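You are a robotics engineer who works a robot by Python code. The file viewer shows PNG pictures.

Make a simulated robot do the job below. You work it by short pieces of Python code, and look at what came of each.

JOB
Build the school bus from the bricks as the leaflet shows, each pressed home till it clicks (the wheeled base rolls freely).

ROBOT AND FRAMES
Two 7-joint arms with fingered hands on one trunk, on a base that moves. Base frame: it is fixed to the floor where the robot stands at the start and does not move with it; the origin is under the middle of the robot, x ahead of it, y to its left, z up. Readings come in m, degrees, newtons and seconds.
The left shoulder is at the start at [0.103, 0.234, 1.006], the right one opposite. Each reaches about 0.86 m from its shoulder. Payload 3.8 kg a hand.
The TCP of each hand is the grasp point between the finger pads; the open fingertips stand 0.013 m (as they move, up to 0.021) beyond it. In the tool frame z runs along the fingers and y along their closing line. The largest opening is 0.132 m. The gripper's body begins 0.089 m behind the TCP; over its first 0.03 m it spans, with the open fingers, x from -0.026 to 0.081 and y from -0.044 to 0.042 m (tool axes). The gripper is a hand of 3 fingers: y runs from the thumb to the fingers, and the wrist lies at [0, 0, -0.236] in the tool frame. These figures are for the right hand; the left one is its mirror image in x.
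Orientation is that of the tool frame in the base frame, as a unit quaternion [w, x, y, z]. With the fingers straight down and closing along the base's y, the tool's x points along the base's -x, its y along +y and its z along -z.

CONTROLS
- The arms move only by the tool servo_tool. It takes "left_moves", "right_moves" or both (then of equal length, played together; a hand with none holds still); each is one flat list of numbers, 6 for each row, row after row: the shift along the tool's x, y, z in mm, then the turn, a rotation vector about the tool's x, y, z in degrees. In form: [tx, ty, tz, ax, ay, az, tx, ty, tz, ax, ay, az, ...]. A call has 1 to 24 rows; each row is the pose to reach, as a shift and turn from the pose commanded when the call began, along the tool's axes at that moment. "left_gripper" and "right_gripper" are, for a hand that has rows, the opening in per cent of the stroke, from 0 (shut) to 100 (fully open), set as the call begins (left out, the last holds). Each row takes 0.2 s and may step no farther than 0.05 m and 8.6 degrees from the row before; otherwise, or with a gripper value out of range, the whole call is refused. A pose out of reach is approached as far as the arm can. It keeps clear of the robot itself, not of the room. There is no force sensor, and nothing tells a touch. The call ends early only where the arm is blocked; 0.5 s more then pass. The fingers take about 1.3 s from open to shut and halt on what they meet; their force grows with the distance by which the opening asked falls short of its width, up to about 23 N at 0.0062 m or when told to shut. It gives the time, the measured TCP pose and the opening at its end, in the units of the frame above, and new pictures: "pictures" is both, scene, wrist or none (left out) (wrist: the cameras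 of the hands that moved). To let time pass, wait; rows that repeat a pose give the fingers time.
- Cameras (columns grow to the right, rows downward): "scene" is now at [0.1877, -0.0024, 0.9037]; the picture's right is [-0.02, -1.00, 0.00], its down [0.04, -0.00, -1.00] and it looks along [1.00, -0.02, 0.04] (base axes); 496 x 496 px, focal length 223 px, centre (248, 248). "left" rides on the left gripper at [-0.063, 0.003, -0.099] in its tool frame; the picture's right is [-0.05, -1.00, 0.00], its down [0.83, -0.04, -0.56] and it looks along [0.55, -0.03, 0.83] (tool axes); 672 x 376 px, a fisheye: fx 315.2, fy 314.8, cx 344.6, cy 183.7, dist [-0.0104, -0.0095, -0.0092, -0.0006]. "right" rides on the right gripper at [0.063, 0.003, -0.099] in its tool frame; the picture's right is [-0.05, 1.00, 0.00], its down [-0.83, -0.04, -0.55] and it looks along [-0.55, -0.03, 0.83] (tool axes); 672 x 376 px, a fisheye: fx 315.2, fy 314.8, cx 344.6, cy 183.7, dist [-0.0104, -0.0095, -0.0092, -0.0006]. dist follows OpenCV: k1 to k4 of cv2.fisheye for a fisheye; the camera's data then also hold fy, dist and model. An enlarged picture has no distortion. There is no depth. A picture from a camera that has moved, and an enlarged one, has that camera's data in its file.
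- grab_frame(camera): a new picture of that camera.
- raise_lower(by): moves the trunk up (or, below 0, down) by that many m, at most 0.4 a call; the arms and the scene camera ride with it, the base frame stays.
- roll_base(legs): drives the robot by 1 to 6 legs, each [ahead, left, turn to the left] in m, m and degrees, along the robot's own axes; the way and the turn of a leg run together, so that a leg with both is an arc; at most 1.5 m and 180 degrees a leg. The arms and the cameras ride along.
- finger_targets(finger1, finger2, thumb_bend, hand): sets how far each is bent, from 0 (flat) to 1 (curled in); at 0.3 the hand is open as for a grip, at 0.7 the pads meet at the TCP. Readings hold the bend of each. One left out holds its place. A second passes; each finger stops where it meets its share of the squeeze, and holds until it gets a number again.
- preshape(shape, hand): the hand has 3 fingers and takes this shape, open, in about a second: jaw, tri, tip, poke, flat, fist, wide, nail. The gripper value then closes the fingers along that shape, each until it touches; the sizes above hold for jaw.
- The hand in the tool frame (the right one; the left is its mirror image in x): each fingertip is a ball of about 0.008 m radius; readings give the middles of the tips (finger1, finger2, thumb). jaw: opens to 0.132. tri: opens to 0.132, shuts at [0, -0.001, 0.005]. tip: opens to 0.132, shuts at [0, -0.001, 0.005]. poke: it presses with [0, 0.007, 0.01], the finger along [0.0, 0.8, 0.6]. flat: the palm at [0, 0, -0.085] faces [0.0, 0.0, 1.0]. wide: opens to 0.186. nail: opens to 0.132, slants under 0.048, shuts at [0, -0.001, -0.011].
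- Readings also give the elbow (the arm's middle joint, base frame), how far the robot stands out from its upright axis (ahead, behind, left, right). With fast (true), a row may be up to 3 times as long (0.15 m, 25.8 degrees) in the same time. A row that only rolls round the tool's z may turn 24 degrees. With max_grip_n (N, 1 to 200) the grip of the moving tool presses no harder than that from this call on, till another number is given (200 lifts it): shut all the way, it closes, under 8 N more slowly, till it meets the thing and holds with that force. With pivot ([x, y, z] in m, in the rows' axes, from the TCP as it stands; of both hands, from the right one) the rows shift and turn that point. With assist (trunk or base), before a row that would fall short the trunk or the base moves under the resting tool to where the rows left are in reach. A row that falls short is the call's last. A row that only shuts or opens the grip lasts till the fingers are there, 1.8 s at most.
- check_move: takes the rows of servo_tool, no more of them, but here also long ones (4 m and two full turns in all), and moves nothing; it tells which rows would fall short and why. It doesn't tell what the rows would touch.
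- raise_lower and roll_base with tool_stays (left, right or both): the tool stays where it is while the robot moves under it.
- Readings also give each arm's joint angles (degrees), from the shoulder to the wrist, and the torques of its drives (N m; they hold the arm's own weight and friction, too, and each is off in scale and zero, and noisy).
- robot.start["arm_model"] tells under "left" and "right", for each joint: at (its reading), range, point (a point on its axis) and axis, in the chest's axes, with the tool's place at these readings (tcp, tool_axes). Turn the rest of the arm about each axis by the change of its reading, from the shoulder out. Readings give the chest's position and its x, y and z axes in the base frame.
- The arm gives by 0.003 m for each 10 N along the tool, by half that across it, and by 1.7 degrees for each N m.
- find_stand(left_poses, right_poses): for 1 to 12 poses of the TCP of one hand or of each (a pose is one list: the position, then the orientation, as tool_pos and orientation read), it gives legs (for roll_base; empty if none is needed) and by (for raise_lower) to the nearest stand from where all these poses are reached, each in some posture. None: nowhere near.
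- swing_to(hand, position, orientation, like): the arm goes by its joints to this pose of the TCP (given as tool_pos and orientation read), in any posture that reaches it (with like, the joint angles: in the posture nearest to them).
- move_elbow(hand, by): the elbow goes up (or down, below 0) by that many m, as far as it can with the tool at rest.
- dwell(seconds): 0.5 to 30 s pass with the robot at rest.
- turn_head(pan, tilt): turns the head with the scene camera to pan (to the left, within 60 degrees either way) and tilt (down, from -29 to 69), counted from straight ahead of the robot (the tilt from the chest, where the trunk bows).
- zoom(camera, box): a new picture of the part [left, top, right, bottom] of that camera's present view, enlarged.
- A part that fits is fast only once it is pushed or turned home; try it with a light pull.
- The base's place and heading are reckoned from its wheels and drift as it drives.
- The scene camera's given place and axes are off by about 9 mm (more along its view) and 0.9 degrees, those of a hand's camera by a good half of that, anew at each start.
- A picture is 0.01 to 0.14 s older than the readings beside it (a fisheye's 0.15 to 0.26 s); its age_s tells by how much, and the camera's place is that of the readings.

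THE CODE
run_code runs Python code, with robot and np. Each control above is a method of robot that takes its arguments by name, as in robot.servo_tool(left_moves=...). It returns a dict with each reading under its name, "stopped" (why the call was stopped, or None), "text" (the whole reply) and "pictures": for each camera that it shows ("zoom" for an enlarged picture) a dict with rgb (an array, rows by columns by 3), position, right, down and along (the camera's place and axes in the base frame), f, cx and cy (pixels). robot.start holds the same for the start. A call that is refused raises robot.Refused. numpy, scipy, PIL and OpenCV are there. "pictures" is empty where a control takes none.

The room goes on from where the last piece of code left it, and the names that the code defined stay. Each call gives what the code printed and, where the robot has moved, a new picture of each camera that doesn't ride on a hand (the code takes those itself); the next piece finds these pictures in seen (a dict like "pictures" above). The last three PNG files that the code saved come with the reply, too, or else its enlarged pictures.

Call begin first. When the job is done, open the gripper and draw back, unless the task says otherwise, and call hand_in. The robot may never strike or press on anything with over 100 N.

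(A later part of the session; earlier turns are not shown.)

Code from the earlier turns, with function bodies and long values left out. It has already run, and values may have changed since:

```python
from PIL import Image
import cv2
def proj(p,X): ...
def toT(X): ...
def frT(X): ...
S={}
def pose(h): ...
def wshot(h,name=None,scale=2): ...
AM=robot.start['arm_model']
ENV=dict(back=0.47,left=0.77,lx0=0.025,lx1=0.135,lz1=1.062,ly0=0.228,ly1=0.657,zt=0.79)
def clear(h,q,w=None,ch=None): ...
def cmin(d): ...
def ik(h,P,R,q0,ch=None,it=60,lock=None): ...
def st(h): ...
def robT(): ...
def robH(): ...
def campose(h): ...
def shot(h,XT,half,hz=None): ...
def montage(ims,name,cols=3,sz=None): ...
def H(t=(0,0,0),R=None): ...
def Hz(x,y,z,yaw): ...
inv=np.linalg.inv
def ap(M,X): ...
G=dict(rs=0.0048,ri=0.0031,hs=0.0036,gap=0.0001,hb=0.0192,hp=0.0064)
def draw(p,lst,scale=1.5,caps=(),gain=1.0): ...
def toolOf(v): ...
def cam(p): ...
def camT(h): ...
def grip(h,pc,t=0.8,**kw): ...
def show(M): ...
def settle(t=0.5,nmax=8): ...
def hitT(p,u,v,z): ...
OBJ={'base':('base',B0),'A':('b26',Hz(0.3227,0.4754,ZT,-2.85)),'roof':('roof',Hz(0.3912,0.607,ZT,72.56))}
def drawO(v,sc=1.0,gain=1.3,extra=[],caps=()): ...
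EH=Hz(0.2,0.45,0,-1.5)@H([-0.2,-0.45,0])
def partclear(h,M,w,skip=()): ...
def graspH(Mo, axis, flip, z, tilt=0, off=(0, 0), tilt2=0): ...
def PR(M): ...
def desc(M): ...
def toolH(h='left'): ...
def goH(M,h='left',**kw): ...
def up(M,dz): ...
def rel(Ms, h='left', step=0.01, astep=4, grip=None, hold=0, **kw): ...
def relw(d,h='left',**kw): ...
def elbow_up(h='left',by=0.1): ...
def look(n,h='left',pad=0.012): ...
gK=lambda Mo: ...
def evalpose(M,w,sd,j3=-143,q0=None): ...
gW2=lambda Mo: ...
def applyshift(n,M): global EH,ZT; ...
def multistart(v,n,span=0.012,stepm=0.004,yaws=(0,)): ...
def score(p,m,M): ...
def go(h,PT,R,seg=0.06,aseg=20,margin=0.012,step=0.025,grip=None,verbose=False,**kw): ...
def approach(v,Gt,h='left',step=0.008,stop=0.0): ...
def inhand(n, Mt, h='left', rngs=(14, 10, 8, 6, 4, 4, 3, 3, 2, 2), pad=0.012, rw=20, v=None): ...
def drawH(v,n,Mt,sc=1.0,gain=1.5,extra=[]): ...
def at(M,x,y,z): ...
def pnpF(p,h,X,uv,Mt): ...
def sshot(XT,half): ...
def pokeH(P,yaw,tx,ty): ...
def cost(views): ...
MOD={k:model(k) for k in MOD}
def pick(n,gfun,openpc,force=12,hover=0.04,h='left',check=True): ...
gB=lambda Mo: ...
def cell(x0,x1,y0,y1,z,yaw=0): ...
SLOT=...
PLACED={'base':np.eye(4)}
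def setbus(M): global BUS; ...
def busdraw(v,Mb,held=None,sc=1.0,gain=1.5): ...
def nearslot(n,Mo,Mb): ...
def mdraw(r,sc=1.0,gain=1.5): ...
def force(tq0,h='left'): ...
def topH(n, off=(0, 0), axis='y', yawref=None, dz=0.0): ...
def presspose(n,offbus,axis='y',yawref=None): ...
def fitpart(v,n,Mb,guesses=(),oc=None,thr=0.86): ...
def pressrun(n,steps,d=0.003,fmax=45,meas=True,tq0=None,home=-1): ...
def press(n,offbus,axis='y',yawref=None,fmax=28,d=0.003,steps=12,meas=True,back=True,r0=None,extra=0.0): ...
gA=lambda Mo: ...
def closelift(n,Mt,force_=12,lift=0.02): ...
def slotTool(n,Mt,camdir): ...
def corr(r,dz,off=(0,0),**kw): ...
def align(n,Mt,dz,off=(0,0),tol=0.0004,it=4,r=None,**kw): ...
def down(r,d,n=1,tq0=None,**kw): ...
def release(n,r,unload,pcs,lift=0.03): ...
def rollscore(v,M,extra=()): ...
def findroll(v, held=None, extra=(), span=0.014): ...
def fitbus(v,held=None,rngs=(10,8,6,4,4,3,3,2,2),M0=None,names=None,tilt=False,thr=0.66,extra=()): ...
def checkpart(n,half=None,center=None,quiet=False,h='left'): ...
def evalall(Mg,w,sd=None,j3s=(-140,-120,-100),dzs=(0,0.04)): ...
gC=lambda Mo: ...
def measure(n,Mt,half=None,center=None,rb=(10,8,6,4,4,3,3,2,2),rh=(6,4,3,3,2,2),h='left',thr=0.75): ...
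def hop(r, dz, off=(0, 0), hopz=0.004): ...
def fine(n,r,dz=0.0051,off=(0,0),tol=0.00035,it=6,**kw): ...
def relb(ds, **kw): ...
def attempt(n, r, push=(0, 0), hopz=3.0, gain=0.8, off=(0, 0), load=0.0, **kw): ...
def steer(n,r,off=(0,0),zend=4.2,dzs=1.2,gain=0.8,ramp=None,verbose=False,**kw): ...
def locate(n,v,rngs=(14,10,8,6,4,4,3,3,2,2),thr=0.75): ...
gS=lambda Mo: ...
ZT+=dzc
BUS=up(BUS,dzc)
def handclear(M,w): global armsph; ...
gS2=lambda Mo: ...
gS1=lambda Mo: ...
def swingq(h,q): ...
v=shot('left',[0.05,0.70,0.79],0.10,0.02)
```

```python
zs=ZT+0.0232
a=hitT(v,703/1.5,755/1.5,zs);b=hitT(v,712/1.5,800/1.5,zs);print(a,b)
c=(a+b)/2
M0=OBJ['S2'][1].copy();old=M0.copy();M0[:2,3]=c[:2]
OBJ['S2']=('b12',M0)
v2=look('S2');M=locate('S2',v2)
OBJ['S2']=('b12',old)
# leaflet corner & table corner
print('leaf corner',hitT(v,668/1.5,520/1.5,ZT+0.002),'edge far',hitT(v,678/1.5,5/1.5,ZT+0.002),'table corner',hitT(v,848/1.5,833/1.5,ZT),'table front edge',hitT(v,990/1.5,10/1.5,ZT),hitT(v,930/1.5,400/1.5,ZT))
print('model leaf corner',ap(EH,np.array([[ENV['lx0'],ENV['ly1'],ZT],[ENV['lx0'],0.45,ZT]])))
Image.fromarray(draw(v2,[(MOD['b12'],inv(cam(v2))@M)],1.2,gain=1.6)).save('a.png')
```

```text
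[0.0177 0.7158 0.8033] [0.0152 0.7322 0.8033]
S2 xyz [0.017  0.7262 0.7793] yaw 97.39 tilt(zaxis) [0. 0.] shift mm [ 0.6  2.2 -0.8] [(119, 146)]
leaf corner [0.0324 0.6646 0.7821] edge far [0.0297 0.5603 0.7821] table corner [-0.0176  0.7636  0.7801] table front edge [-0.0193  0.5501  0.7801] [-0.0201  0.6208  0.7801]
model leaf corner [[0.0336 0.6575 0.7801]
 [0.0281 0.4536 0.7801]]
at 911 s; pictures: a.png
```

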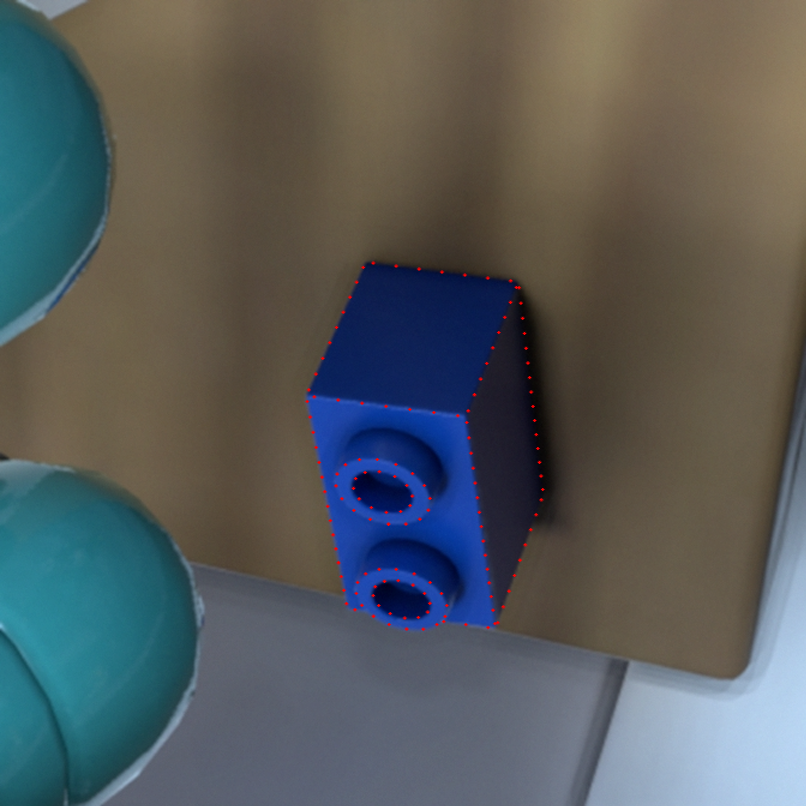

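```python
Ms=OBJ['S2'][1].copy();Ms[:2,3]=M[:2,3]
applyshift('S2',Ms);setbus(OBJ['base'][1]);OBJ['S2']=('b12',H([0,0,ZT-M[2,3]])@M)
def evalF(Mg,w,sd=None,j3s=(-140,-120,-100),dzs=(0,0.04)):
    sd=sd or (*robT(),robH());out=[]
    for j3 in j3s:
        o=None
        for j7 in(20,-70,110,-150):
            a=[evalpose(up(Mg,dz),w,sd,j3,q0=[90,70,j3,80,100,-50,j7]) for dz in dzs]
            if min(x[0] for x in a)>-1: o=(j3,min(a,key=lambda x:x[0])[:2],a[0][2].round(0).astype(int).tolist());break
        out.append(o)
    return out
print(AM['left']['range'])
G2=gS2(OBJ['S2'][1]) if callable(gS2) else None
print(type(gS2))
G2=graspH(OBJ['S2'][1],'y',-1,0.0125,12,tilt2=-6);print(desc(G2),cmin(handclear(G2,0.028)),cmin(partclear('left',G2,0.028,['S2'])))
for o in evalF(G2,0.028):print(o)
Mt2=inv(G2)@OBJ['S2'][1]
for (x,y) in[(0.08,0.14),(0.15,0.13),(0.22,0.12),(0.15,0.06)]:
  for yw in(90,45,135):
    Mo=Hz(x,y,ZT,yw);Gs=Mo@inv(Mt2)
    print((x,y,yw),cmin(handclear(Gs,0.028)),evalF(Gs,0.028,j3s=(-120,))[0],'| build',evalF(graspH(Mo,'y',-1,0.014),0.028,sd=(-0.248,0.218,-20.8),j3s=(-120,))[0])
```

```text
shift at part [-0.0094  0.0079  0.    ] yaw -0.0
[[-66.0, 170.0], [-23.0, 147.0], [-147.0, 147.0], [2.0, 144.0], [-164.0, 164.0], [-115.0, 115.0], [-172.0, 172.0]]
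<class 'function'>
p [0.0167 0.7251 0.7975] z [ 0.07  0.22 -0.97] cam side [ 0.15 -0.97 -0.21] ('frame', 0.019) ('S1', 0.027)
(-140, (0.019, 'frame'), [97, 79, -140, 73, 115, -35, 8])
(-120, (0.019, 'frame'), [86, 83, -120, 74, 103, -42, 12])
(-100, (0.019, 'frame'), [73, 85, -100, 74, 94, -49, 13])
(0.08, 0.14, 90) ('leaf', 0.071) (-120, (0.071, 'leaf'), [109, 18, -120, 79, 101, -57, 77]) | build (-120, (0.042, 'leaf'), [111, 30, -120, 114, 85, -44, 126])
(0.08, 0.14, 45) ('leaf', 0.06) (-120, (0.06, 'leaf'), [109, 24, -120, 91, 86, -48, 45]) | build (-120, (0.042, 'leaf'), [111, 30, -120, 114, 85, -44, 81])
(0.08, 0.14, 135) ('leaf', 0.072) (-120, (0.062, 'leaf'), [107, 15, -120, 66, 116, -64, 105]) | build (-120, (0.042, 'leaf'), [111, 30, -120, 114, 85, -44, 171])
(0.15, 0.13, 90) ('table', 0.084) (-120, (0.079, 'leaf'), [105, 11, -120, 55, 110, -61, 59]) | build (-120, (0.025, 'leaf'), [109, 32, -120, 102, 96, -45, 106])
(0.15, 0.13, 45) ('leaf', 0.077) (-120, (0.075, 'leaf'), [107, 19, -120, 70, 100, -48, 26]) | build (-120, (0.025, 'leaf'), [109, 32, -120, 103, 96, -44, 62])
(0.15, 0.13, 135) ('table', 0.084) (-120, (0.084, 'table'), [99, 2, -120, 28, 122, -76, 85]) | build (-120, (0.025, 'leaf'), [109, 32, -120, 102, 96, -45, 151])
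(0.22, 0.12, 90) ('table', 0.084) None | build (-120, (0.039, 'leaf'), [107, 32, -120, 88, 107, -47, 88])
(0.22, 0.12, 45) ('table', 0.084) (-120, (0.064, 'leaf'), [101, 8, -120, 38, 115, -55, 2]) | build (-120, (0.039, 'leaf'), [107, 32, -120, 88, 107, -47, 43])
(0.22, 0.12, 135) ('table', 0.084) None | build (-120, (0.039, 'leaf'), [107, 32, -120, 88, 107, -47, 133])
(0.15, 0.06, 90) ('lamp', 0.061) (-120, (0.036, 'lamp'), [102, -4, -120, 33, 116, -68, 53]) | build (-120, (0.066, 'leaf'), [111, 21, -120, 89, 108, -45, 100])
(0.15, 0.06, 45) ('table', 0.084) (-120, (0.065, 'lamp'), [107, 7, -120, 57, 107, -52, 23]) | build (-120, (0.066, 'leaf'), [111, 21, -120, 89, 108, -45, 55])
(0.15, 0.06, 135) ('lamp', 0.064) None | build (-120, (0.066, 'leaf'), [111, 21, -120, 89, 108, -45, 145])
at 911 s; pictures: none, as the robot has not moved
```

```python
grip('left',22,max_grip_n=12);print(S['left_width'])
ok=goH(up(G2,0.075)@H([-0.04,0,0]),seg=0.04,step=0.02);print(ok);settle();st('left')
def envlines(p):
    im=np.clip(p['rgb'].astype(np.float32)*1.4,0,255).astype(np.uint8);im=cv2.resize(im,None,fx=2,fy=2,interpolation=cv2.INTER_CUBIC)
    E=ENV;t=np.linspace(0,1,40)[:,None]
    segs=[([E['lx0'],E['ly1'],ZT],[E['lx1'],E['ly1'],E['lz1']]),([E['lx0'],E['ly1'],ZT],[E['lx0'],E['ly0'],ZT]),([E['lx0'],E['ly0'],ZT],[E['lx1'],E['ly0'],E['lz1']]),([E['lx1'],E['ly1'],E['lz1']],[E['lx1'],E['ly0'],E['lz1']]),([0,E['left'],ZT],[E['back'],E['left'],ZT]),([0,E['left']-0.01,0.6],[0,E['left']-0.01,1.1])]
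    for a,b in segs:
        X=ap(EH,np.array(a)*(1-t)+np.array(b)*t);uv=proj(campose('left'),frT(X))
        for u,v in uv*2:
            if np.isfinite(u): cv2.circle(im,(int(u),int(v)),2,(255,0,0),-1)
    return im
p=wshot('left');Image.fromarray(envlines(p)).save('a.png')
```

```text
0.0281
True
left T [0.0215 0.6852 0.8647] z [ 0.075  0.221 -0.972] yaw -82.4 elb [-0.25   0.621  1.252] w 0.0281 q [94.8, 90.1, -116.4, 86.2, 94.1, -53.4, 20.8] ('leaf', 0.014)
at 920 s; pictures: scene, a.png
```

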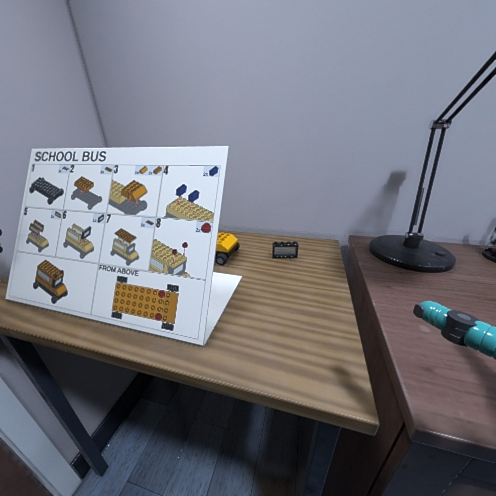

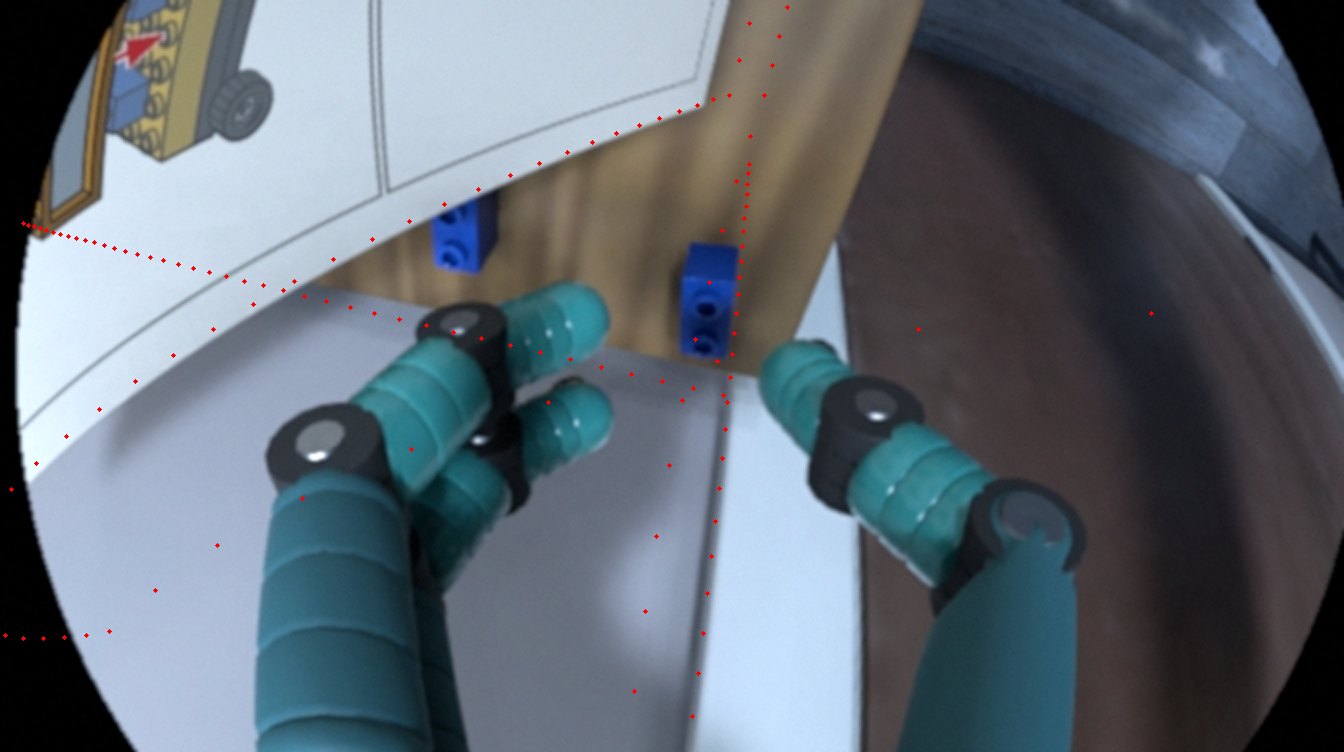

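```python
ok=goH(up(G2,0.035),seg=0.03,step=0.01,margin=0.010);print(ok);settle();st('left')
gf=lambda Mo:graspH(Mo,'y',-1,0.013,12,tilt2=-6)
if ok:
    Mt,v=pick('S2',gf,22)
    Image.fromarray(drawO(v,1.2,gain=1.6)).save('a.png')
    st('left');print(ap(inv(OBJ['S2'][1]),toT(np.array(S['left_fingertips'])@pose('left')[1].T+pose('left')[0])).round(4))
```

```text
True
left T [0.0172 0.7249 0.8343] z [ 0.075  0.222 -0.972] yaw -83.0 elb [-0.243  0.618  1.233] w 0.0281 q [88.5, 87.0, -117.5, 76.9, 100.2, -47.3, 11.9] ('frame', 0.018)
S2 xyz [0.0165 0.7249 0.7806] yaw 97.68 tilt(zaxis) [0. 0.] shift mm [-0.6 -1.3  0.5] [(122, 150)]
parts ('S1', 0.028)
left T [0.0157 0.7236 0.7986] z [ 0.07   0.211 -0.975] yaw -82.4 elb [-0.228  0.617  1.216] w 0.0281 q [83.5, 83.5, -116.7, 73.8, 101.9, -43.9, 11.9] ('frame', 0.019)
S2 xyz [0.0157 0.7248 0.7804] yaw 97.79 tilt(zaxis) [0. 0.] shift mm [-0.8 -0.1  0.3] [(126, 148)]
err in tool mm [1.02 0.04 0.14] [-0.26  0.53 -0.25]
S2 xyz [0.0157 0.7254 0.7799] yaw 97.76 tilt(zaxis) [0. 0.] shift mm [-0.7  0.5 -0.2] [(124, 148)]
err in tool mm [-0.05  0.02  0.07]
left T [0.0149 0.7232 0.7989] z [ 0.075  0.222 -0.972] yaw -82.0 elb [-0.226  0.611  1.218] w 0.0281 q [83.8, 83.6, -117.0, 74.3, 100.6, -43.5, 13.6] ('frame', 0.02)
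[[-0.0116 -0.0213  0.0132]
 [ 0.0112 -0.0206  0.0186]
 [-0.0006  0.024   0.0125]]
at 927 s; pictures: scene, a.png
```

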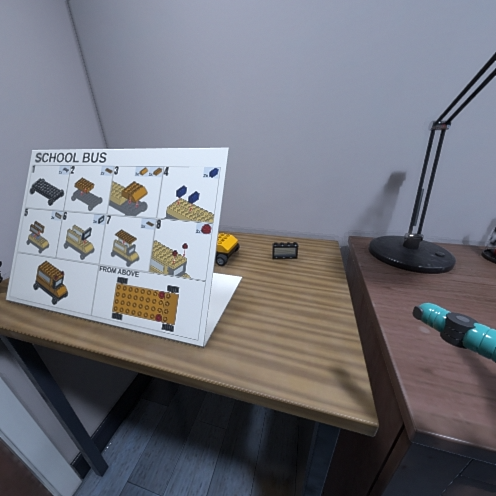

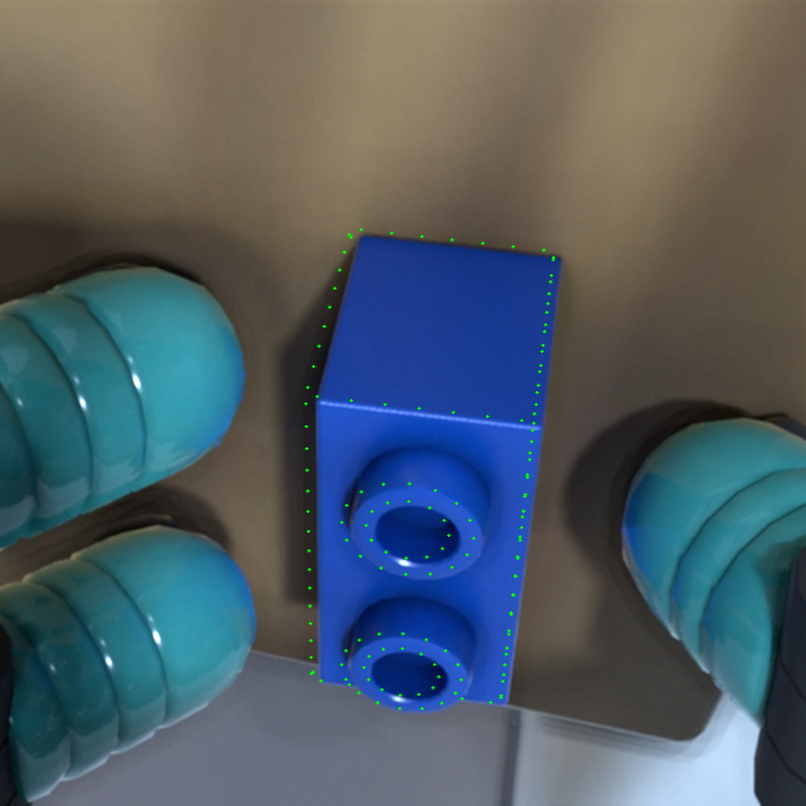

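```python
relw([0,0,-0.0018],step=0.002);settle()
v=look('S2');M=locate('S2',v,rngs=(8,6,4,3,2,2));Mt=inv(toolOf(v))@M
print(ap(inv(Mt),np.array(S['left_fingertips'])).round(4).tolist())
Mt,vb=closelift('S2',Mt,9,lift=0.025)
Image.fromarray(draw(vb,[(MOD['b12'],inv(camT('left'))@Mt)],1.2,gain=1.6)).save('a.png');st('left')
```

```text
S2 xyz [0.0165 0.7253 0.7808] yaw 97.75 tilt(zaxis) [0. 0.] shift mm [0.  0.3 0.7] [(116, 148)]
[[-0.011, -0.0225, 0.0114], [0.0118, -0.0219, 0.0167], [-0.0004, 0.0229, 0.0105]]
width 0.0129
inhand S2 d mm [-0.4   1.39  1.4 ] deg [-0.82  0.01  1.83] (100, 115) | world xyz [0.0145 0.7247 0.7816] yaw 99.58 tilt(zaxis) [-0.92 -0.13]
inhand S2 d mm [ 0.55 -0.15 -0.33] deg [-0.31 -0.52 -0.43] (99, 112) | world xyz [0.015  0.7244 0.8057] yaw 99.18 tilt(zaxis) [-1.14 -0.67]
width 0.0129 tips in part [[-0.0111, -0.0143, 0.0096], [0.0118, -0.0149, 0.0144], [-0.0001, 0.0138, 0.0104]]
left T [0.0158 0.7231 0.8222] z [ 0.073  0.222 -0.972] yaw -82.0 elb [-0.235  0.619  1.231] w 0.0129 q [89.2, 86.6, -119.3, 77.2, 100.4, -45.7, 13.5] ('frame', 0.021)
at 934 s; pictures: scene, a.png
```

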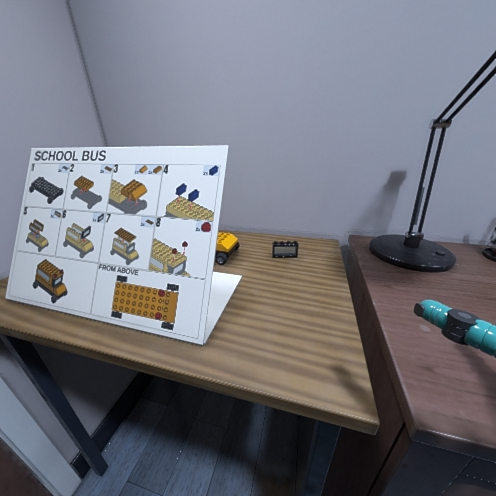

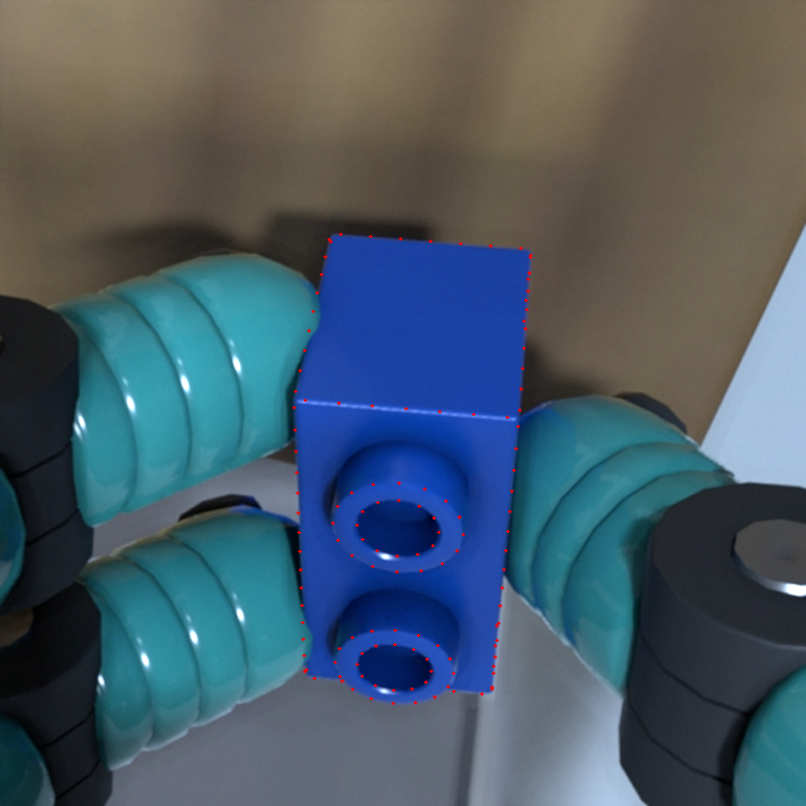

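```python
T0=toolH()
Gs=Hz(0.19,0.115,ZT,45)@inv(Mt);print(evalF(Gs,0.028))
ok=goH(at(T0,-0.02,0.705,0.86),seg=0.03,step=0.012) and goH(at(T0,-0.055,0.62,0.88),seg=0.05) and goH(at(T0,-0.055,0.25,0.88),seg=0.08)
st('left')
if ok: ok=goH(at(Gs,0.0,0.12,0.88),seg=0.06) and goH(up(Gs,0.05),seg=0.06)
settle();st('left');print(ok)
Mt,vb=inhand('S2',Mt)
p=wshot('left');Image.fromarray(envlines(p)).save('a.png')
```

```text
[(-140, (0.083, 'table'), [111, 5, -140, 51, 136, -44, 2]), (-120, (0.075, 'leaf'), [104, 11, -120, 51, 111, -52, 10]), (-100, (0.067, 'leaf'), [95, 15, -100, 51, 89, -63, 12])]
left T [-0.0527  0.2483  0.8787] z [ 0.073  0.227 -0.971] yaw -82.0 elb [-0.081  0.452  1.258] w 0.0124 q [106.4, 48.8, -105.2, 125.1, 83.0, -73.6, 104.1] ('leaf', 0.076)
left T [0.1918 0.1129 0.8471] z [ 0.21   0.074 -0.975] yaw -136.4 elb [-0.049  0.305  1.176] w 0.0124 q [99.6, 18.4, -97.8, 56.5, 90.5, -66.0, 12.6] ('leaf', 0.079)
True
inhand S2 d mm [ 0.16 -0.14 -0.31] deg [0.11 0.53 0.09] (96, 113) | world xyz [0.1929 0.1137 0.8299] yaw 44.80 tilt(zaxis) [0.08 0.65]
at 955 s; pictures: scene, a.png
```

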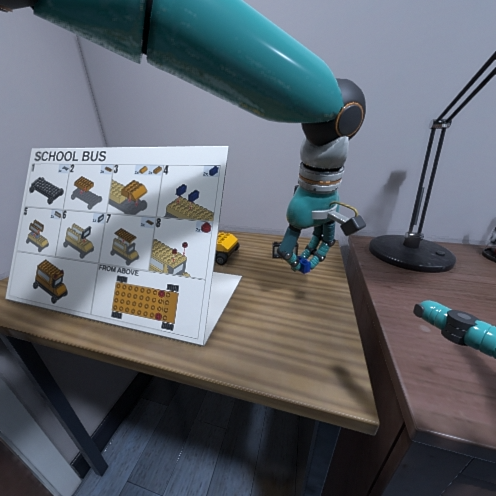

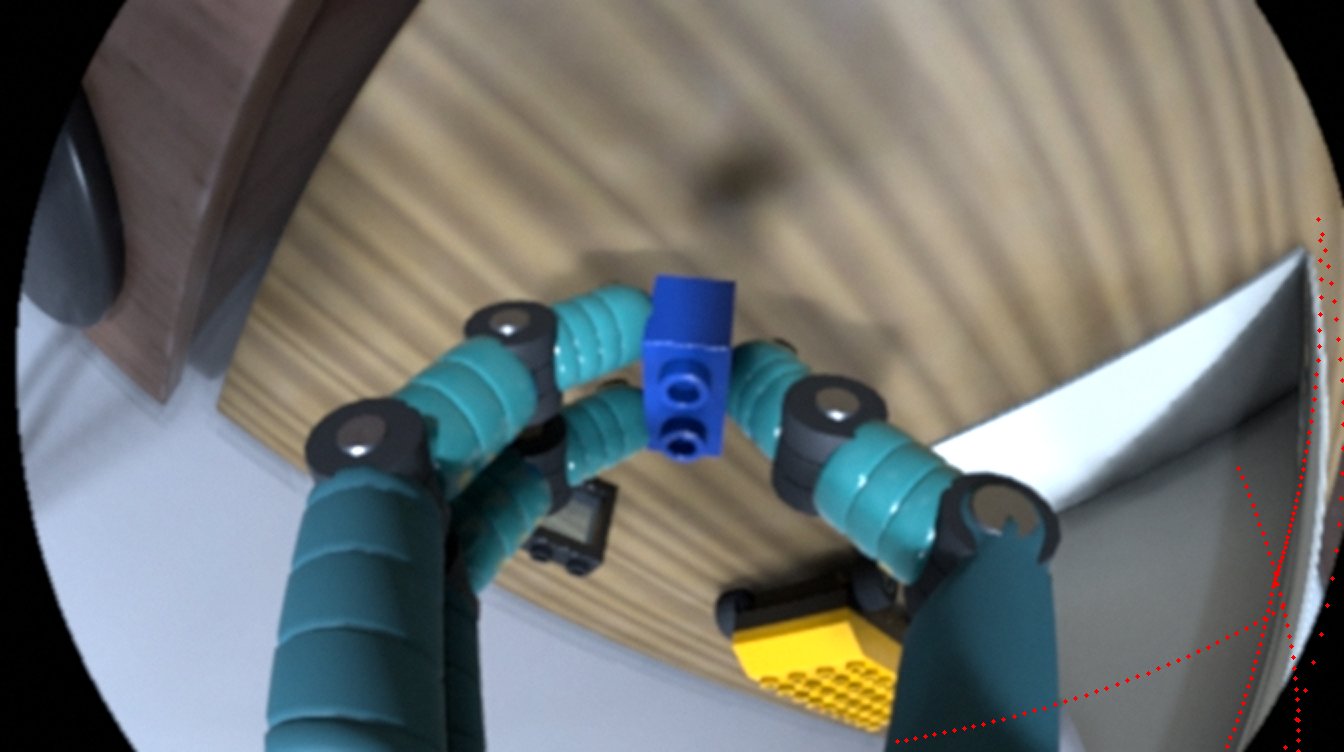

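```python
def setdown(n,Mt,Mo,pre=0.005,fc=2.0,maxn=12):
    Gs=Mo@inv(Mt);goH(up(Gs,0.015),seg=0.04,step=0.01);settle()
    rel(inv(toolH())@up(Gs,pre),step=0.003);settle();tq0=list(S['left_joint torques']);z0=toolH()[2,3];out=[]
    for i in range(maxn):
        relw([0,0,-0.001],step=0.001);settle();zb=(toolH()@Mt)[2,3]-ZT;lag=(toolH()[2,3]-z0)+0.001*(i+1);F=force(tq0);out.append((round(zb*1000,1),round(lag*1000,1),F))
        if F>fc and zb<0.003: break
    print(out)
Mo=Hz(0.19,0.115,ZT,45)
setdown('S2',Mt,Mo)
Mt,vb=inhand('S2',Mt)
Image.fromarray(draw(vb,[(MOD['b12'],inv(camT('left'))@Mt)],1.2,gain=1.6)).save('a.png')
```

```text
[(np.float64(3.5), np.float64(0.6), -0.3), (np.float64(1.9), np.float64(-0.0), -0.4), (np.float64(0.8), np.float64(-0.1), -0.4), (np.float64(-0.4), np.float64(-0.3), 1.2), (np.float64(-0.6), np.float64(0.5), 3.4)]
inhand S2 d mm [-0.13 -0.09  0.47] deg [ 0.04  0.01 -0.08] (102, 116) | world xyz [0.1897 0.1171 0.7804] yaw 44.77 tilt(zaxis) [-0.27 -0.04]
at 967 s; pictures: scene, a.png
```

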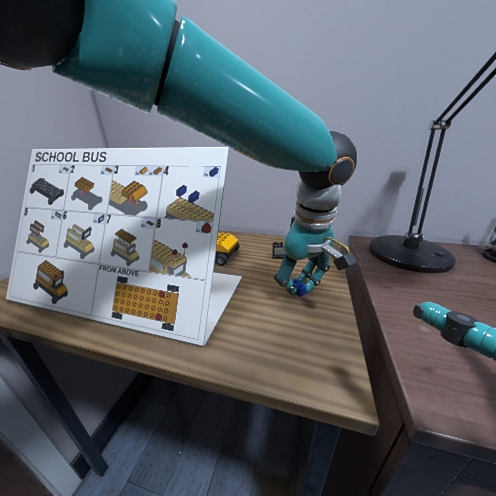

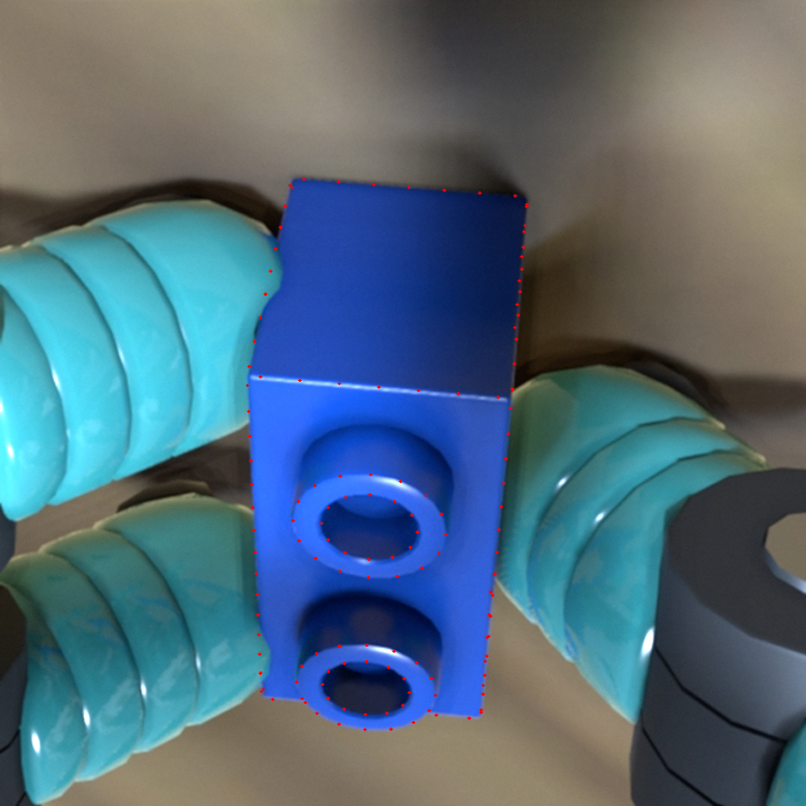

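```python
OBJ['S2']=('b12',toolH()@Mt)
grip('left',14);grip('left',22);relw([0,0,0.04],step=0.006);settle()
v=look('S2');M=locate('S2',v);OBJ['S2']=('b12',H([0,0,ZT-M[2,3]])@M)
im1=drawO(v,1.0,gain=1.3)
# K position in the present odometry, for later registration
vk=look('K',pad=0.03);im2=drawO(vk,1.0,gain=1.3)
montage([im1,im2],'a.png',2)
T1=toolH()
ok=goH(at(T1,0.1,0.12,0.88)) and goH(at(T0,-0.055,0.2,0.88),seg=0.06);elbow_up()
ok=ok and goH(at(T0,-0.055,0.62,0.88),seg=0.08);print(ok);elbow_up()
G1=gS1(OBJ['S1'][1]);print(desc(G1),handclear(G1,0.026));print(evalF(G1,0.026,dzs=(0,)))
```

```text
S2 xyz [0.1911 0.1161 0.7791] yaw 45.01 tilt(zaxis) [-0.26  0.02] shift mm [ 1.1 -1.  -0.8] [(126, 150)]
left T [-0.0551  0.2022  0.8788] z [ 0.07   0.217 -0.974] yaw -82.0 elb [-0.09   0.321  1.354] w 0.0287 q [130.7, 29.5, -128.3, 120.6, 99.1, -46.4, 106.2] ('leaf', 0.082)
True
left T [-0.0564  0.6195  0.8784] z [ 0.071  0.219 -0.973] yaw -81.8 elb [-0.306  0.63   1.282] w 0.0288 q [113.9, 100.2, -134.9, 112.0, 80.8, -55.2, 40.1] ('handle', 0.077)
p [0.0921 0.7124 0.7995] z [ 0.37 -0.   -0.93] cam side [-0.04 -1.   -0.02] {'back': np.float64(0.3490136698472027), 'left': np.float64(0.013328972825558685), 'frame': np.float64(0.016682285155371013), 'handle': np.float64(0.07008917837993363), 'leaf': np.float64(0.010681074073090213), 'lamp': np.float64(0.7104164484002926), 'table': np.float64(0.09382069086256056)}
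[None, (-120, (0.011, 'leaf'), [81, 79, -120, 61, 146, -30, -36]), (-100, (0.005, 'handle'), [70, 81, -100, 61, 129, -34, -27])]
at 994 s; pictures: scene, a.png
```

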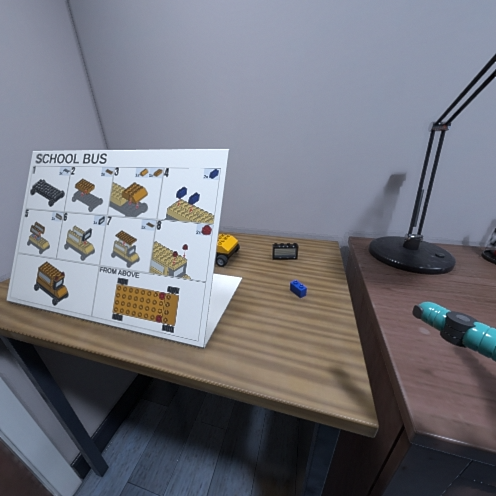

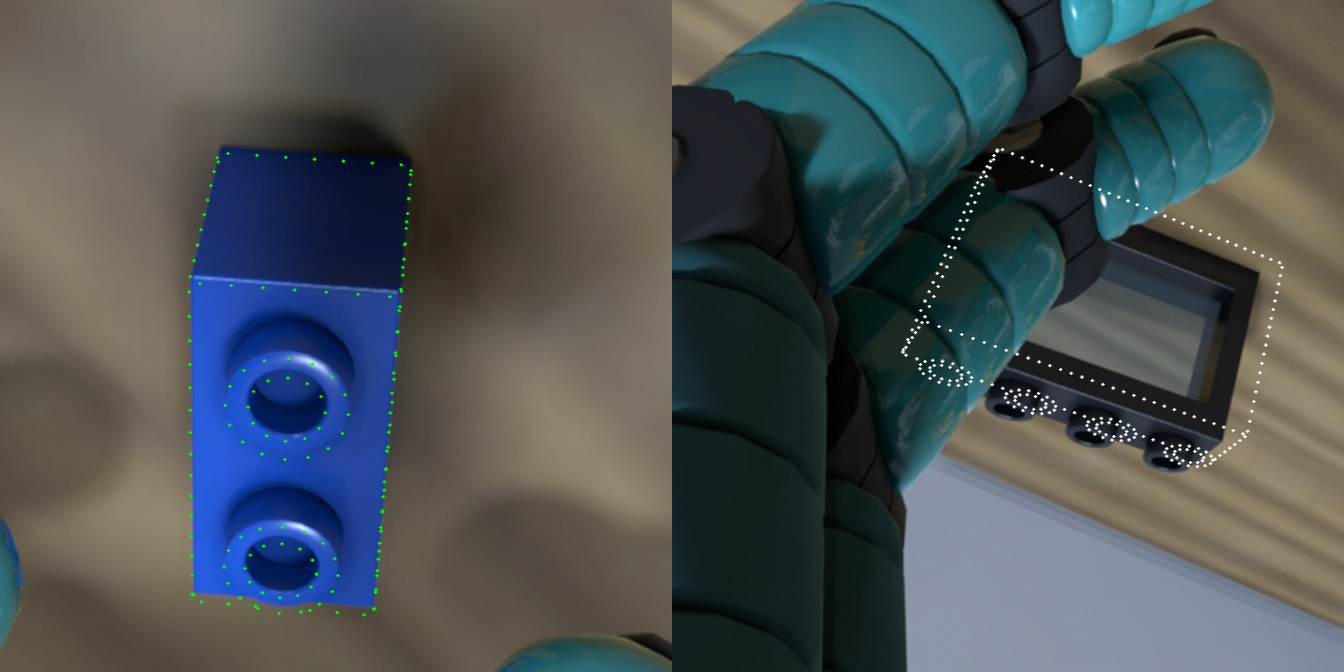

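```python
Mo=OBJ['S1'][1];res=[]
for dy in(0,-8,-16,-24,-32):
  for t2 in(-6,-10,-14,-18,-22):
    b=None
    for t1 in range(-12,22,3):
        Gq=graspH(Mo@Hz(0,0,0,dy),'y',-1,0.014,t1,tilt2=t2);d=handclear(Gq,0.028);c=cmin(d)
        if b is None or c[1]>b[1][1]: b=(t1,c)
    print(dy,t2,b,end=' | ')
  print()
```

```text
0 -6 (-6, ('leaf', -0.007)) | 0 -10 (-3, ('leaf', -0.002)) | 0 -14 (-3, ('leaf', 0.003)) | 0 -18 (0, ('leaf', 0.006)) | 0 -22 (0, ('left', 0.011)) | 
-8 -6 (-3, ('leaf', -0.001)) | -8 -10 (0, ('leaf', 0.003)) | -8 -14 (0, ('left', 0.007)) | -8 -18 (3, ('leaf', 0.012)) | -8 -22 (6, ('leaf', 0.014)) | 
-16 -6 (0, ('leaf', 0.005)) | -16 -10 (3, ('leaf', 0.01)) | -16 -14 (6, ('leaf', 0.014)) | -16 -18 (6, ('left', 0.015)) | -16 -22 (6, ('frame', 0.012)) | 
-24 -6 (0, ('left', 0.01)) | -24 -10 (3, ('left', 0.012)) | -24 -14 (6, ('leaf', 0.013)) | -24 -18 (9, ('leaf', 0.011)) | -24 -22 (9, ('frame', 0.01)) | 
-32 -6 (3, ('leaf', 0.011)) | -32 -10 (3, ('left', 0.012)) | -32 -14 (6, ('left', 0.012)) | -32 -18 (12, ('leaf', 0.008)) | -32 -22 (12, ('frame', 0.008)) |
at 994 s; pictures: none, as the robot has not moved
```

```python
gf=lambda Mo:graspH(Mo@Hz(0,0,0,-16),'y',-1,0.013,5,tilt2=-13)
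G1=gf(OBJ['S1'][1]);print(cmin(handclear(G1,0.030)),evalF(G1,0.030,dzs=(0,0.03)))
grip('left',23)
ok=goH(at(G1,-0.02,0.70,0.86),seg=0.04,step=0.015) and goH(at(G1,0.045,0.708,0.835),seg=0.02,step=0.01,margin=0.010);settle();st('left')
v=look('S1',pad=0.02);M=multistart(v,'S1',0.008)
montage([draw(v,[(MOD['b12'],inv(cam(v))@M)],1.1,gain=1.6)],'a.png')
p=wshot('left');Image.fromarray(envlines(p)).save('b.png')
```

```text
('leaf', 0.013) [(-140, (0.013, 'leaf'), [89, 69, -140, 52, 162, -38, -56]), (-120, (0.013, 'leaf'), [82, 74, -120, 52, 141, -41, -46]), (-100, (0.013, 'leaf'), [72, 76, -100, 52, 125, -45, -40])]
HALT predicted ('handle', 0.007) [ 102.  101. -131.   89.  116.  -37.  -29.]
left T [-0.0325  0.6722  0.8648] z [ 0.197  0.087 -0.977] yaw -100.1 elb [-0.321  0.634  1.273] w 0.0305 q [107.4, 102.6, -132.9, 98.6, 97.0, -41.2, -1.0] ('handle', 0.035)
left T [-0.0324  0.672   0.865 ] z [ 0.196  0.09  -0.976] yaw -99.9 elb [-0.321  0.634  1.273] w 0.0305 q [107.5, 102.6, -133.0, 98.7, 96.8, -41.2, -0.7] ('handle', 0.035)
S1 xyz [0.0979 0.7102 0.7791] yaw 89.43 tilt(zaxis) [0. 0.] [(67, 82)]
at 999 s; pictures: scene, a.png, b.png
```

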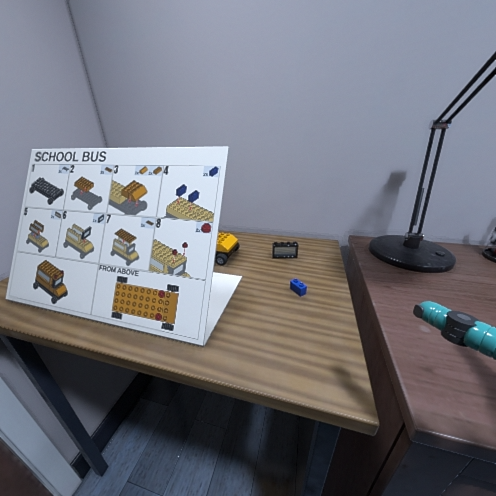

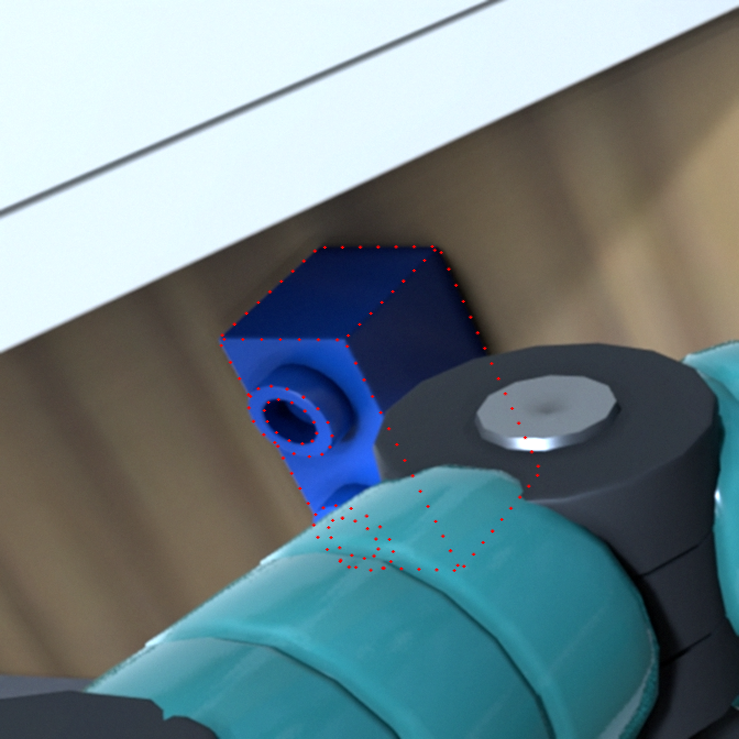

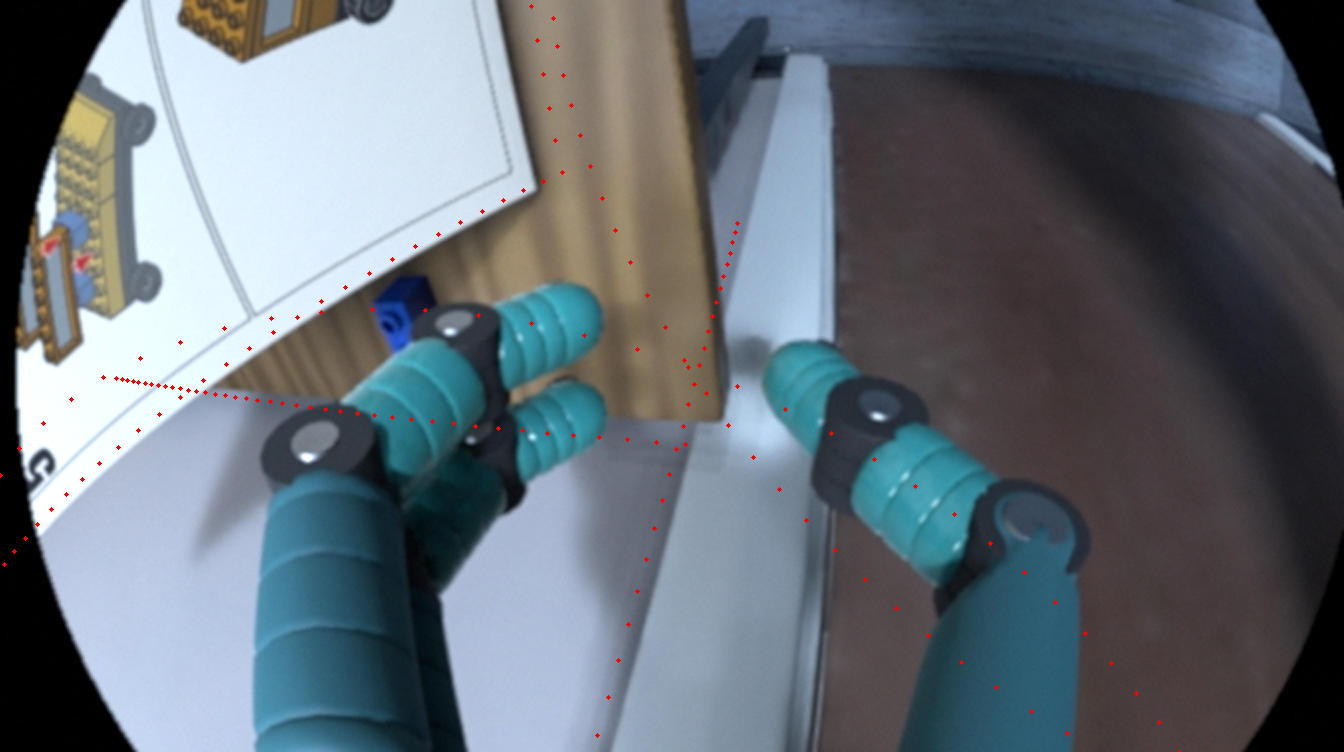

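```python
OBJ['S1']=('b12',H([0,0,ZT-M[2,3]])@M);Mo=OBJ['S1'][1]
for dy in(-16,-20,-24):
  for t2 in(-10,-13,-16):
    b=None
    for t1 in range(-4,14,1):
        Gq=graspH(Mo@Hz(0,0,0,dy),'y',-1,0.013,t1,tilt2=t2);d=handclear(Gq,0.030);c=cmin(d)
        if b is None or c[1]>b[1][1]: b=(t1,c)
    print(dy,t2,b,end=' | ')
  print()
gf=lambda Mo:graspH(Mo@Hz(0,0,0,-20),'y',-1,0.013,6,tilt2=-14)
G1=gf(Mo);print(desc(G1),{k:round(float(x),3) for k,x in handclear(G1,0.031).items()})
q=S['left_joint angles']
for P in[(-0.01,0.68,0.855),(0.015,0.69,0.845),(0.04,0.70,0.835),(0.07,0.707,0.828),(G1[0,3],G1[1,3],0.825),tuple(G1[:3,3])]:
    PT,R=PR(at(G1,*P));q,e=ik('left',frT(PT),R,q);print(P,q.round(0),round(e,4),{k:round(float(x),3) for k,x in clear('left',q,0.031).items() if x<0.04})
```

```text
-16 -10 (-1, ('leaf', 0.005)) | -16 -13 (1, ('leaf', 0.009)) | -16 -16 (3, ('leaf', 0.011)) | 
-20 -10 (0, ('left', 0.008)) | -20 -13 (3, ('leaf', 0.012)) | -20 -16 (5, ('leaf', 0.014)) | 
-24 -10 (2, ('leaf', 0.012)) | -24 -13 (4, ('left', 0.014)) | -24 -16 (5, ('left', 0.013)) | 
p [0.0966 0.7101 0.7979] z [ 0.26  0.01 -0.96] cam side [-0.33 -0.94 -0.1 ] {'back': 0.336, 'left': 0.019, 'frame': 0.031, 'handle': 0.102, 'leaf': 0.012, 'lamp': 0.711, 'table': 0.09}
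(-0.01, 0.68, 0.855) [ 102.  100. -132.   92.  111.  -34.  -24.] 0.0001 {'handle': 0.018, 'leaf': 0.038}
(0.015, 0.69, 0.845) [  98.   94. -130.   84.  120.  -34.  -30.] 0.0001 {'frame': 0.031, 'handle': 0.022, 'leaf': 0.013}
(0.04, 0.7, 0.835) [  94.   89. -127.   76.  127.  -34.  -36.] 0.0 {'left': 0.031, 'frame': 0.026, 'handle': 0.027, 'leaf': 0.001}
(0.07, 0.707, 0.828) [  89.   83. -124.   67.  133.  -37.  -41.] 0.0001 {'left': 0.023, 'frame': 0.026, 'handle': 0.038, 'leaf': 0.005}
(np.float64(0.09663447341181419), np.float64(0.7101211970487962), 0.825) [  86.   78. -121.   58.  137.  -40.  -44.] 0.0001 {'left': 0.019, 'frame': 0.031, 'leaf': 0.011}
(np.float64(0.09663447341181419), np.float64(0.7101211970487962), np.float64(0.7979249017238187)) [  82.   75. -119.   54.  139.  -39.  -46.] 0.0 {'left': 0.019, 'frame': 0.031, 'handle': 0.038, 'leaf': 0.012}
at 999 s; pictures: none, as the robot has not moved
```

```python
gf=lambda Mo:graspH(Mo@Hz(0,0,0,-22),'y',-1,0.013,4.5,tilt2=-14)
G1=gf(Mo);print(desc(G1),{k:round(float(x),3) for k,x in handclear(G1,0.031).items() if x<0.05})
q=np.array(S['left_joint angles']);WP=[]
for x in(-0.015,0.0,0.015,0.03,0.045,0.06,0.075,0.09):
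    b=None
    for y in np.arange(0.68,0.725,0.003):
        PT,R=PR(at(G1,x,y,0.828));q2,e=ik('left',frT(PT),R,q);c=cmin(clear('left',q2,0.031))
        if b is None or c[1]>b[1][1]: b=(y,c,q2)
    q=b[2];WP.append((x,b[0],0.828));print(x,round(b[0],3),b[1],q.round(0))
```

```text
p [0.0967 0.7103 0.7979] z [ 0.25 -0.02 -0.97] cam side [-0.37 -0.93 -0.08] {'left': 0.015, 'frame': 0.025, 'leaf': 0.014}
-0.015 0.68 ('handle', 0.003) [  96.   97. -131.   89.  119.  -31.  -33.]
0.0 0.68 ('handle', 0.008) [  96.   94. -130.   86.  122.  -32.  -34.]
0.015 0.695 ('leaf', 0.008) [  93.   92. -127.   80.  128.  -34.  -40.]
0.03 0.707 ('leaf', 0.01) [  90.   89. -124.   74.  132.  -36.  -44.]
0.045 0.713 ('leaf', 0.009) [  88.   86. -123.   69.  135.  -38.  -47.]
0.06 0.713 ('leaf', 0.009) [  87.   84. -122.   65.  137.  -39.  -48.]
0.075 0.713 ('leaf', 0.012) [  86.   81. -120.   61.  138.  -41.  -49.]
0.09 0.713 ('left', 0.013) [  85.   78. -119.   56.  140.  -43.  -50.]
at 999 s; pictures: none, as the robot has not moved
```

```python
from scipy.optimize import minimize
q=np.array(S['left_joint angles']);WP=[];x0=np.array([0.675,-16,5,-12.])
def mk(x,z,p): return at(graspH(Mo@Hz(0,0,0,p[1]),'y',-1,0.013,p[2],tilt2=p[3]),x,p[0],z)
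for x,z in[(-0.015,0.85),(0.0,0.842),(0.015,0.835),(0.03,0.83),(0.045,0.828),(0.06,0.826),(0.075,0.825),(0.087,0.825)]:
    tgt=np.array([0.7103,-22,4.5,-14]);wgt=0.3+3*max(0,x-0.03)/0.06
    def cost(u):
        p=x0+u*[0.005,4,4,4];PT,R=PR(mk(x,z,p));q2,e=ik('left',frT(PT),R,q,it=15)
        d=np.array(list(clear('left',q2,0.020).values()))
        return np.log(np.exp(-d/0.002).sum())*0.002+e+0.0002*(u@u)+wgt*0.0001*(((p-tgt)/[0.01,4,4,4])**2).sum()
    r_=minimize(cost,np.zeros(4),method='Nelder-Mead',options=dict(maxfev=120,initial_simplex=np.vstack([np.zeros(4),np.eye(4)])))
    x0=x0+r_.x*[0.005,4,4,4];Mw=mk(x,z,x0);PT,R=PR(Mw);q,e=ik('left',frT(PT),R,q);WP.append(Mw)
    print(x,x0.round(3),q.round(0),{k:round(float(x),3) for k,x in clear('left',q,0.020).items() if x<0.03})
```

```text
-0.015 [  0.678 -18.046  10.161  -6.858] [ 105.   96. -134.   94.   97.  -40.   -7.] {}
0.0 [  0.683 -24.898   7.015  -7.74 ] [ 100.   93. -130.   87.  112.  -38.  -27.] {'leaf': 0.028}
0.015 [  0.704 -30.047   7.083  -7.898] [  94.   90. -127.   78.  121.  -39.  -42.] {'frame': 0.025, 'handle': 0.027, 'leaf': 0.02}
0.03 [  0.717 -33.074   8.451  -9.837] [  90.   88. -123.   73.  126.  -38.  -51.] {'left': 0.02, 'frame': 0.019, 'handle': 0.019, 'leaf': 0.015}
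0.045 [  0.731 -17.779  15.153  -8.364] [  98.   83. -135.   75.  112.  -32.  -18.] {'left': 0.022, 'frame': 0.027, 'leaf': 0.021}
0.06 [  0.734 -11.828  17.233  -9.932] [  99.   80. -138.   73.  110.  -30.   -7.] {'left': 0.024, 'leaf': 0.023}
0.075 [  0.73  -14.058  15.877 -15.194] [  95.   82. -133.   73.  114.  -26.  -14.] {'left': 0.021, 'leaf': 0.021}
0.087 [  0.727 -15.114  13.648 -14.854] [  91.   80. -127.   67.  121.  -30.  -23.] {'left': 0.019, 'leaf': 0.019}
at 999 s; pictures: none, as the robot has not moved
```

```python
WPp=[(-0.015,0.85,[0.678,-16,10,-7]),(0.0,0.842,[0.695,-18,11,-7]),(0.015,0.835,[0.711,-20,13,-7]),(0.03,0.83,[0.725,-19,14,-7.5]),(0.045,0.828,[0.731,-17,15,-8.4]),(0.06,0.826,[0.733,-14,16.5,-10]),(0.075,0.825,[0.73,-14,16,-14]),(0.087,0.825,[0.724,-17,12,-14.5])]
WP=[mk(x,z,p) for x,z,p in WPp]
q=np.array(S['left_joint angles']);cs=[]
for Mw in WP:
    PT,R=PR(Mw);q,e=ik('left',frT(PT),R,q);cs.append(cmin(clear('left',q,0.02)))
print(cs)
if min(c[1] for c in cs)>0.012:
    grip('left',15)
    for Mw in WP:
        ok=goH(Mw,seg=0.03,step=0.006,margin=0.011)
        if not ok: break
    settle();st('left')
    v=look('S1',pad=0.02);M=locate('S1',v)
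    montage([draw(v,[(MOD['b12'],inv(cam(v))@M)],1.1,gain=1.6)],'a.png')
    p=wshot('left');Image.fromarray(envlines(p)).save('b.png')
```

```text
[('leaf', 0.042), ('leaf', 0.028), ('leaf', 0.019), ('leaf', 0.017), ('leaf', 0.021), ('leaf', 0.022), ('leaf', 0.02), ('leaf', 0.017)]
left T [0.0866 0.722  0.8253] z [ 0.298  0.123 -0.946] yaw -107.5 elb [-0.22   0.616  1.216] w 0.0208 q [88.3, 85.2, -116.4, 69.4, 115.9, -34.9, -24.7] ('leaf', 0.017)
S1 xyz [0.0967 0.7101 0.7803] yaw 88.96 tilt(zaxis) [0. 0.] shift mm [-1.3 -0.1  0.2] [(113, 139)]
at 1013 s; pictures: scene, a.png, b.png
```

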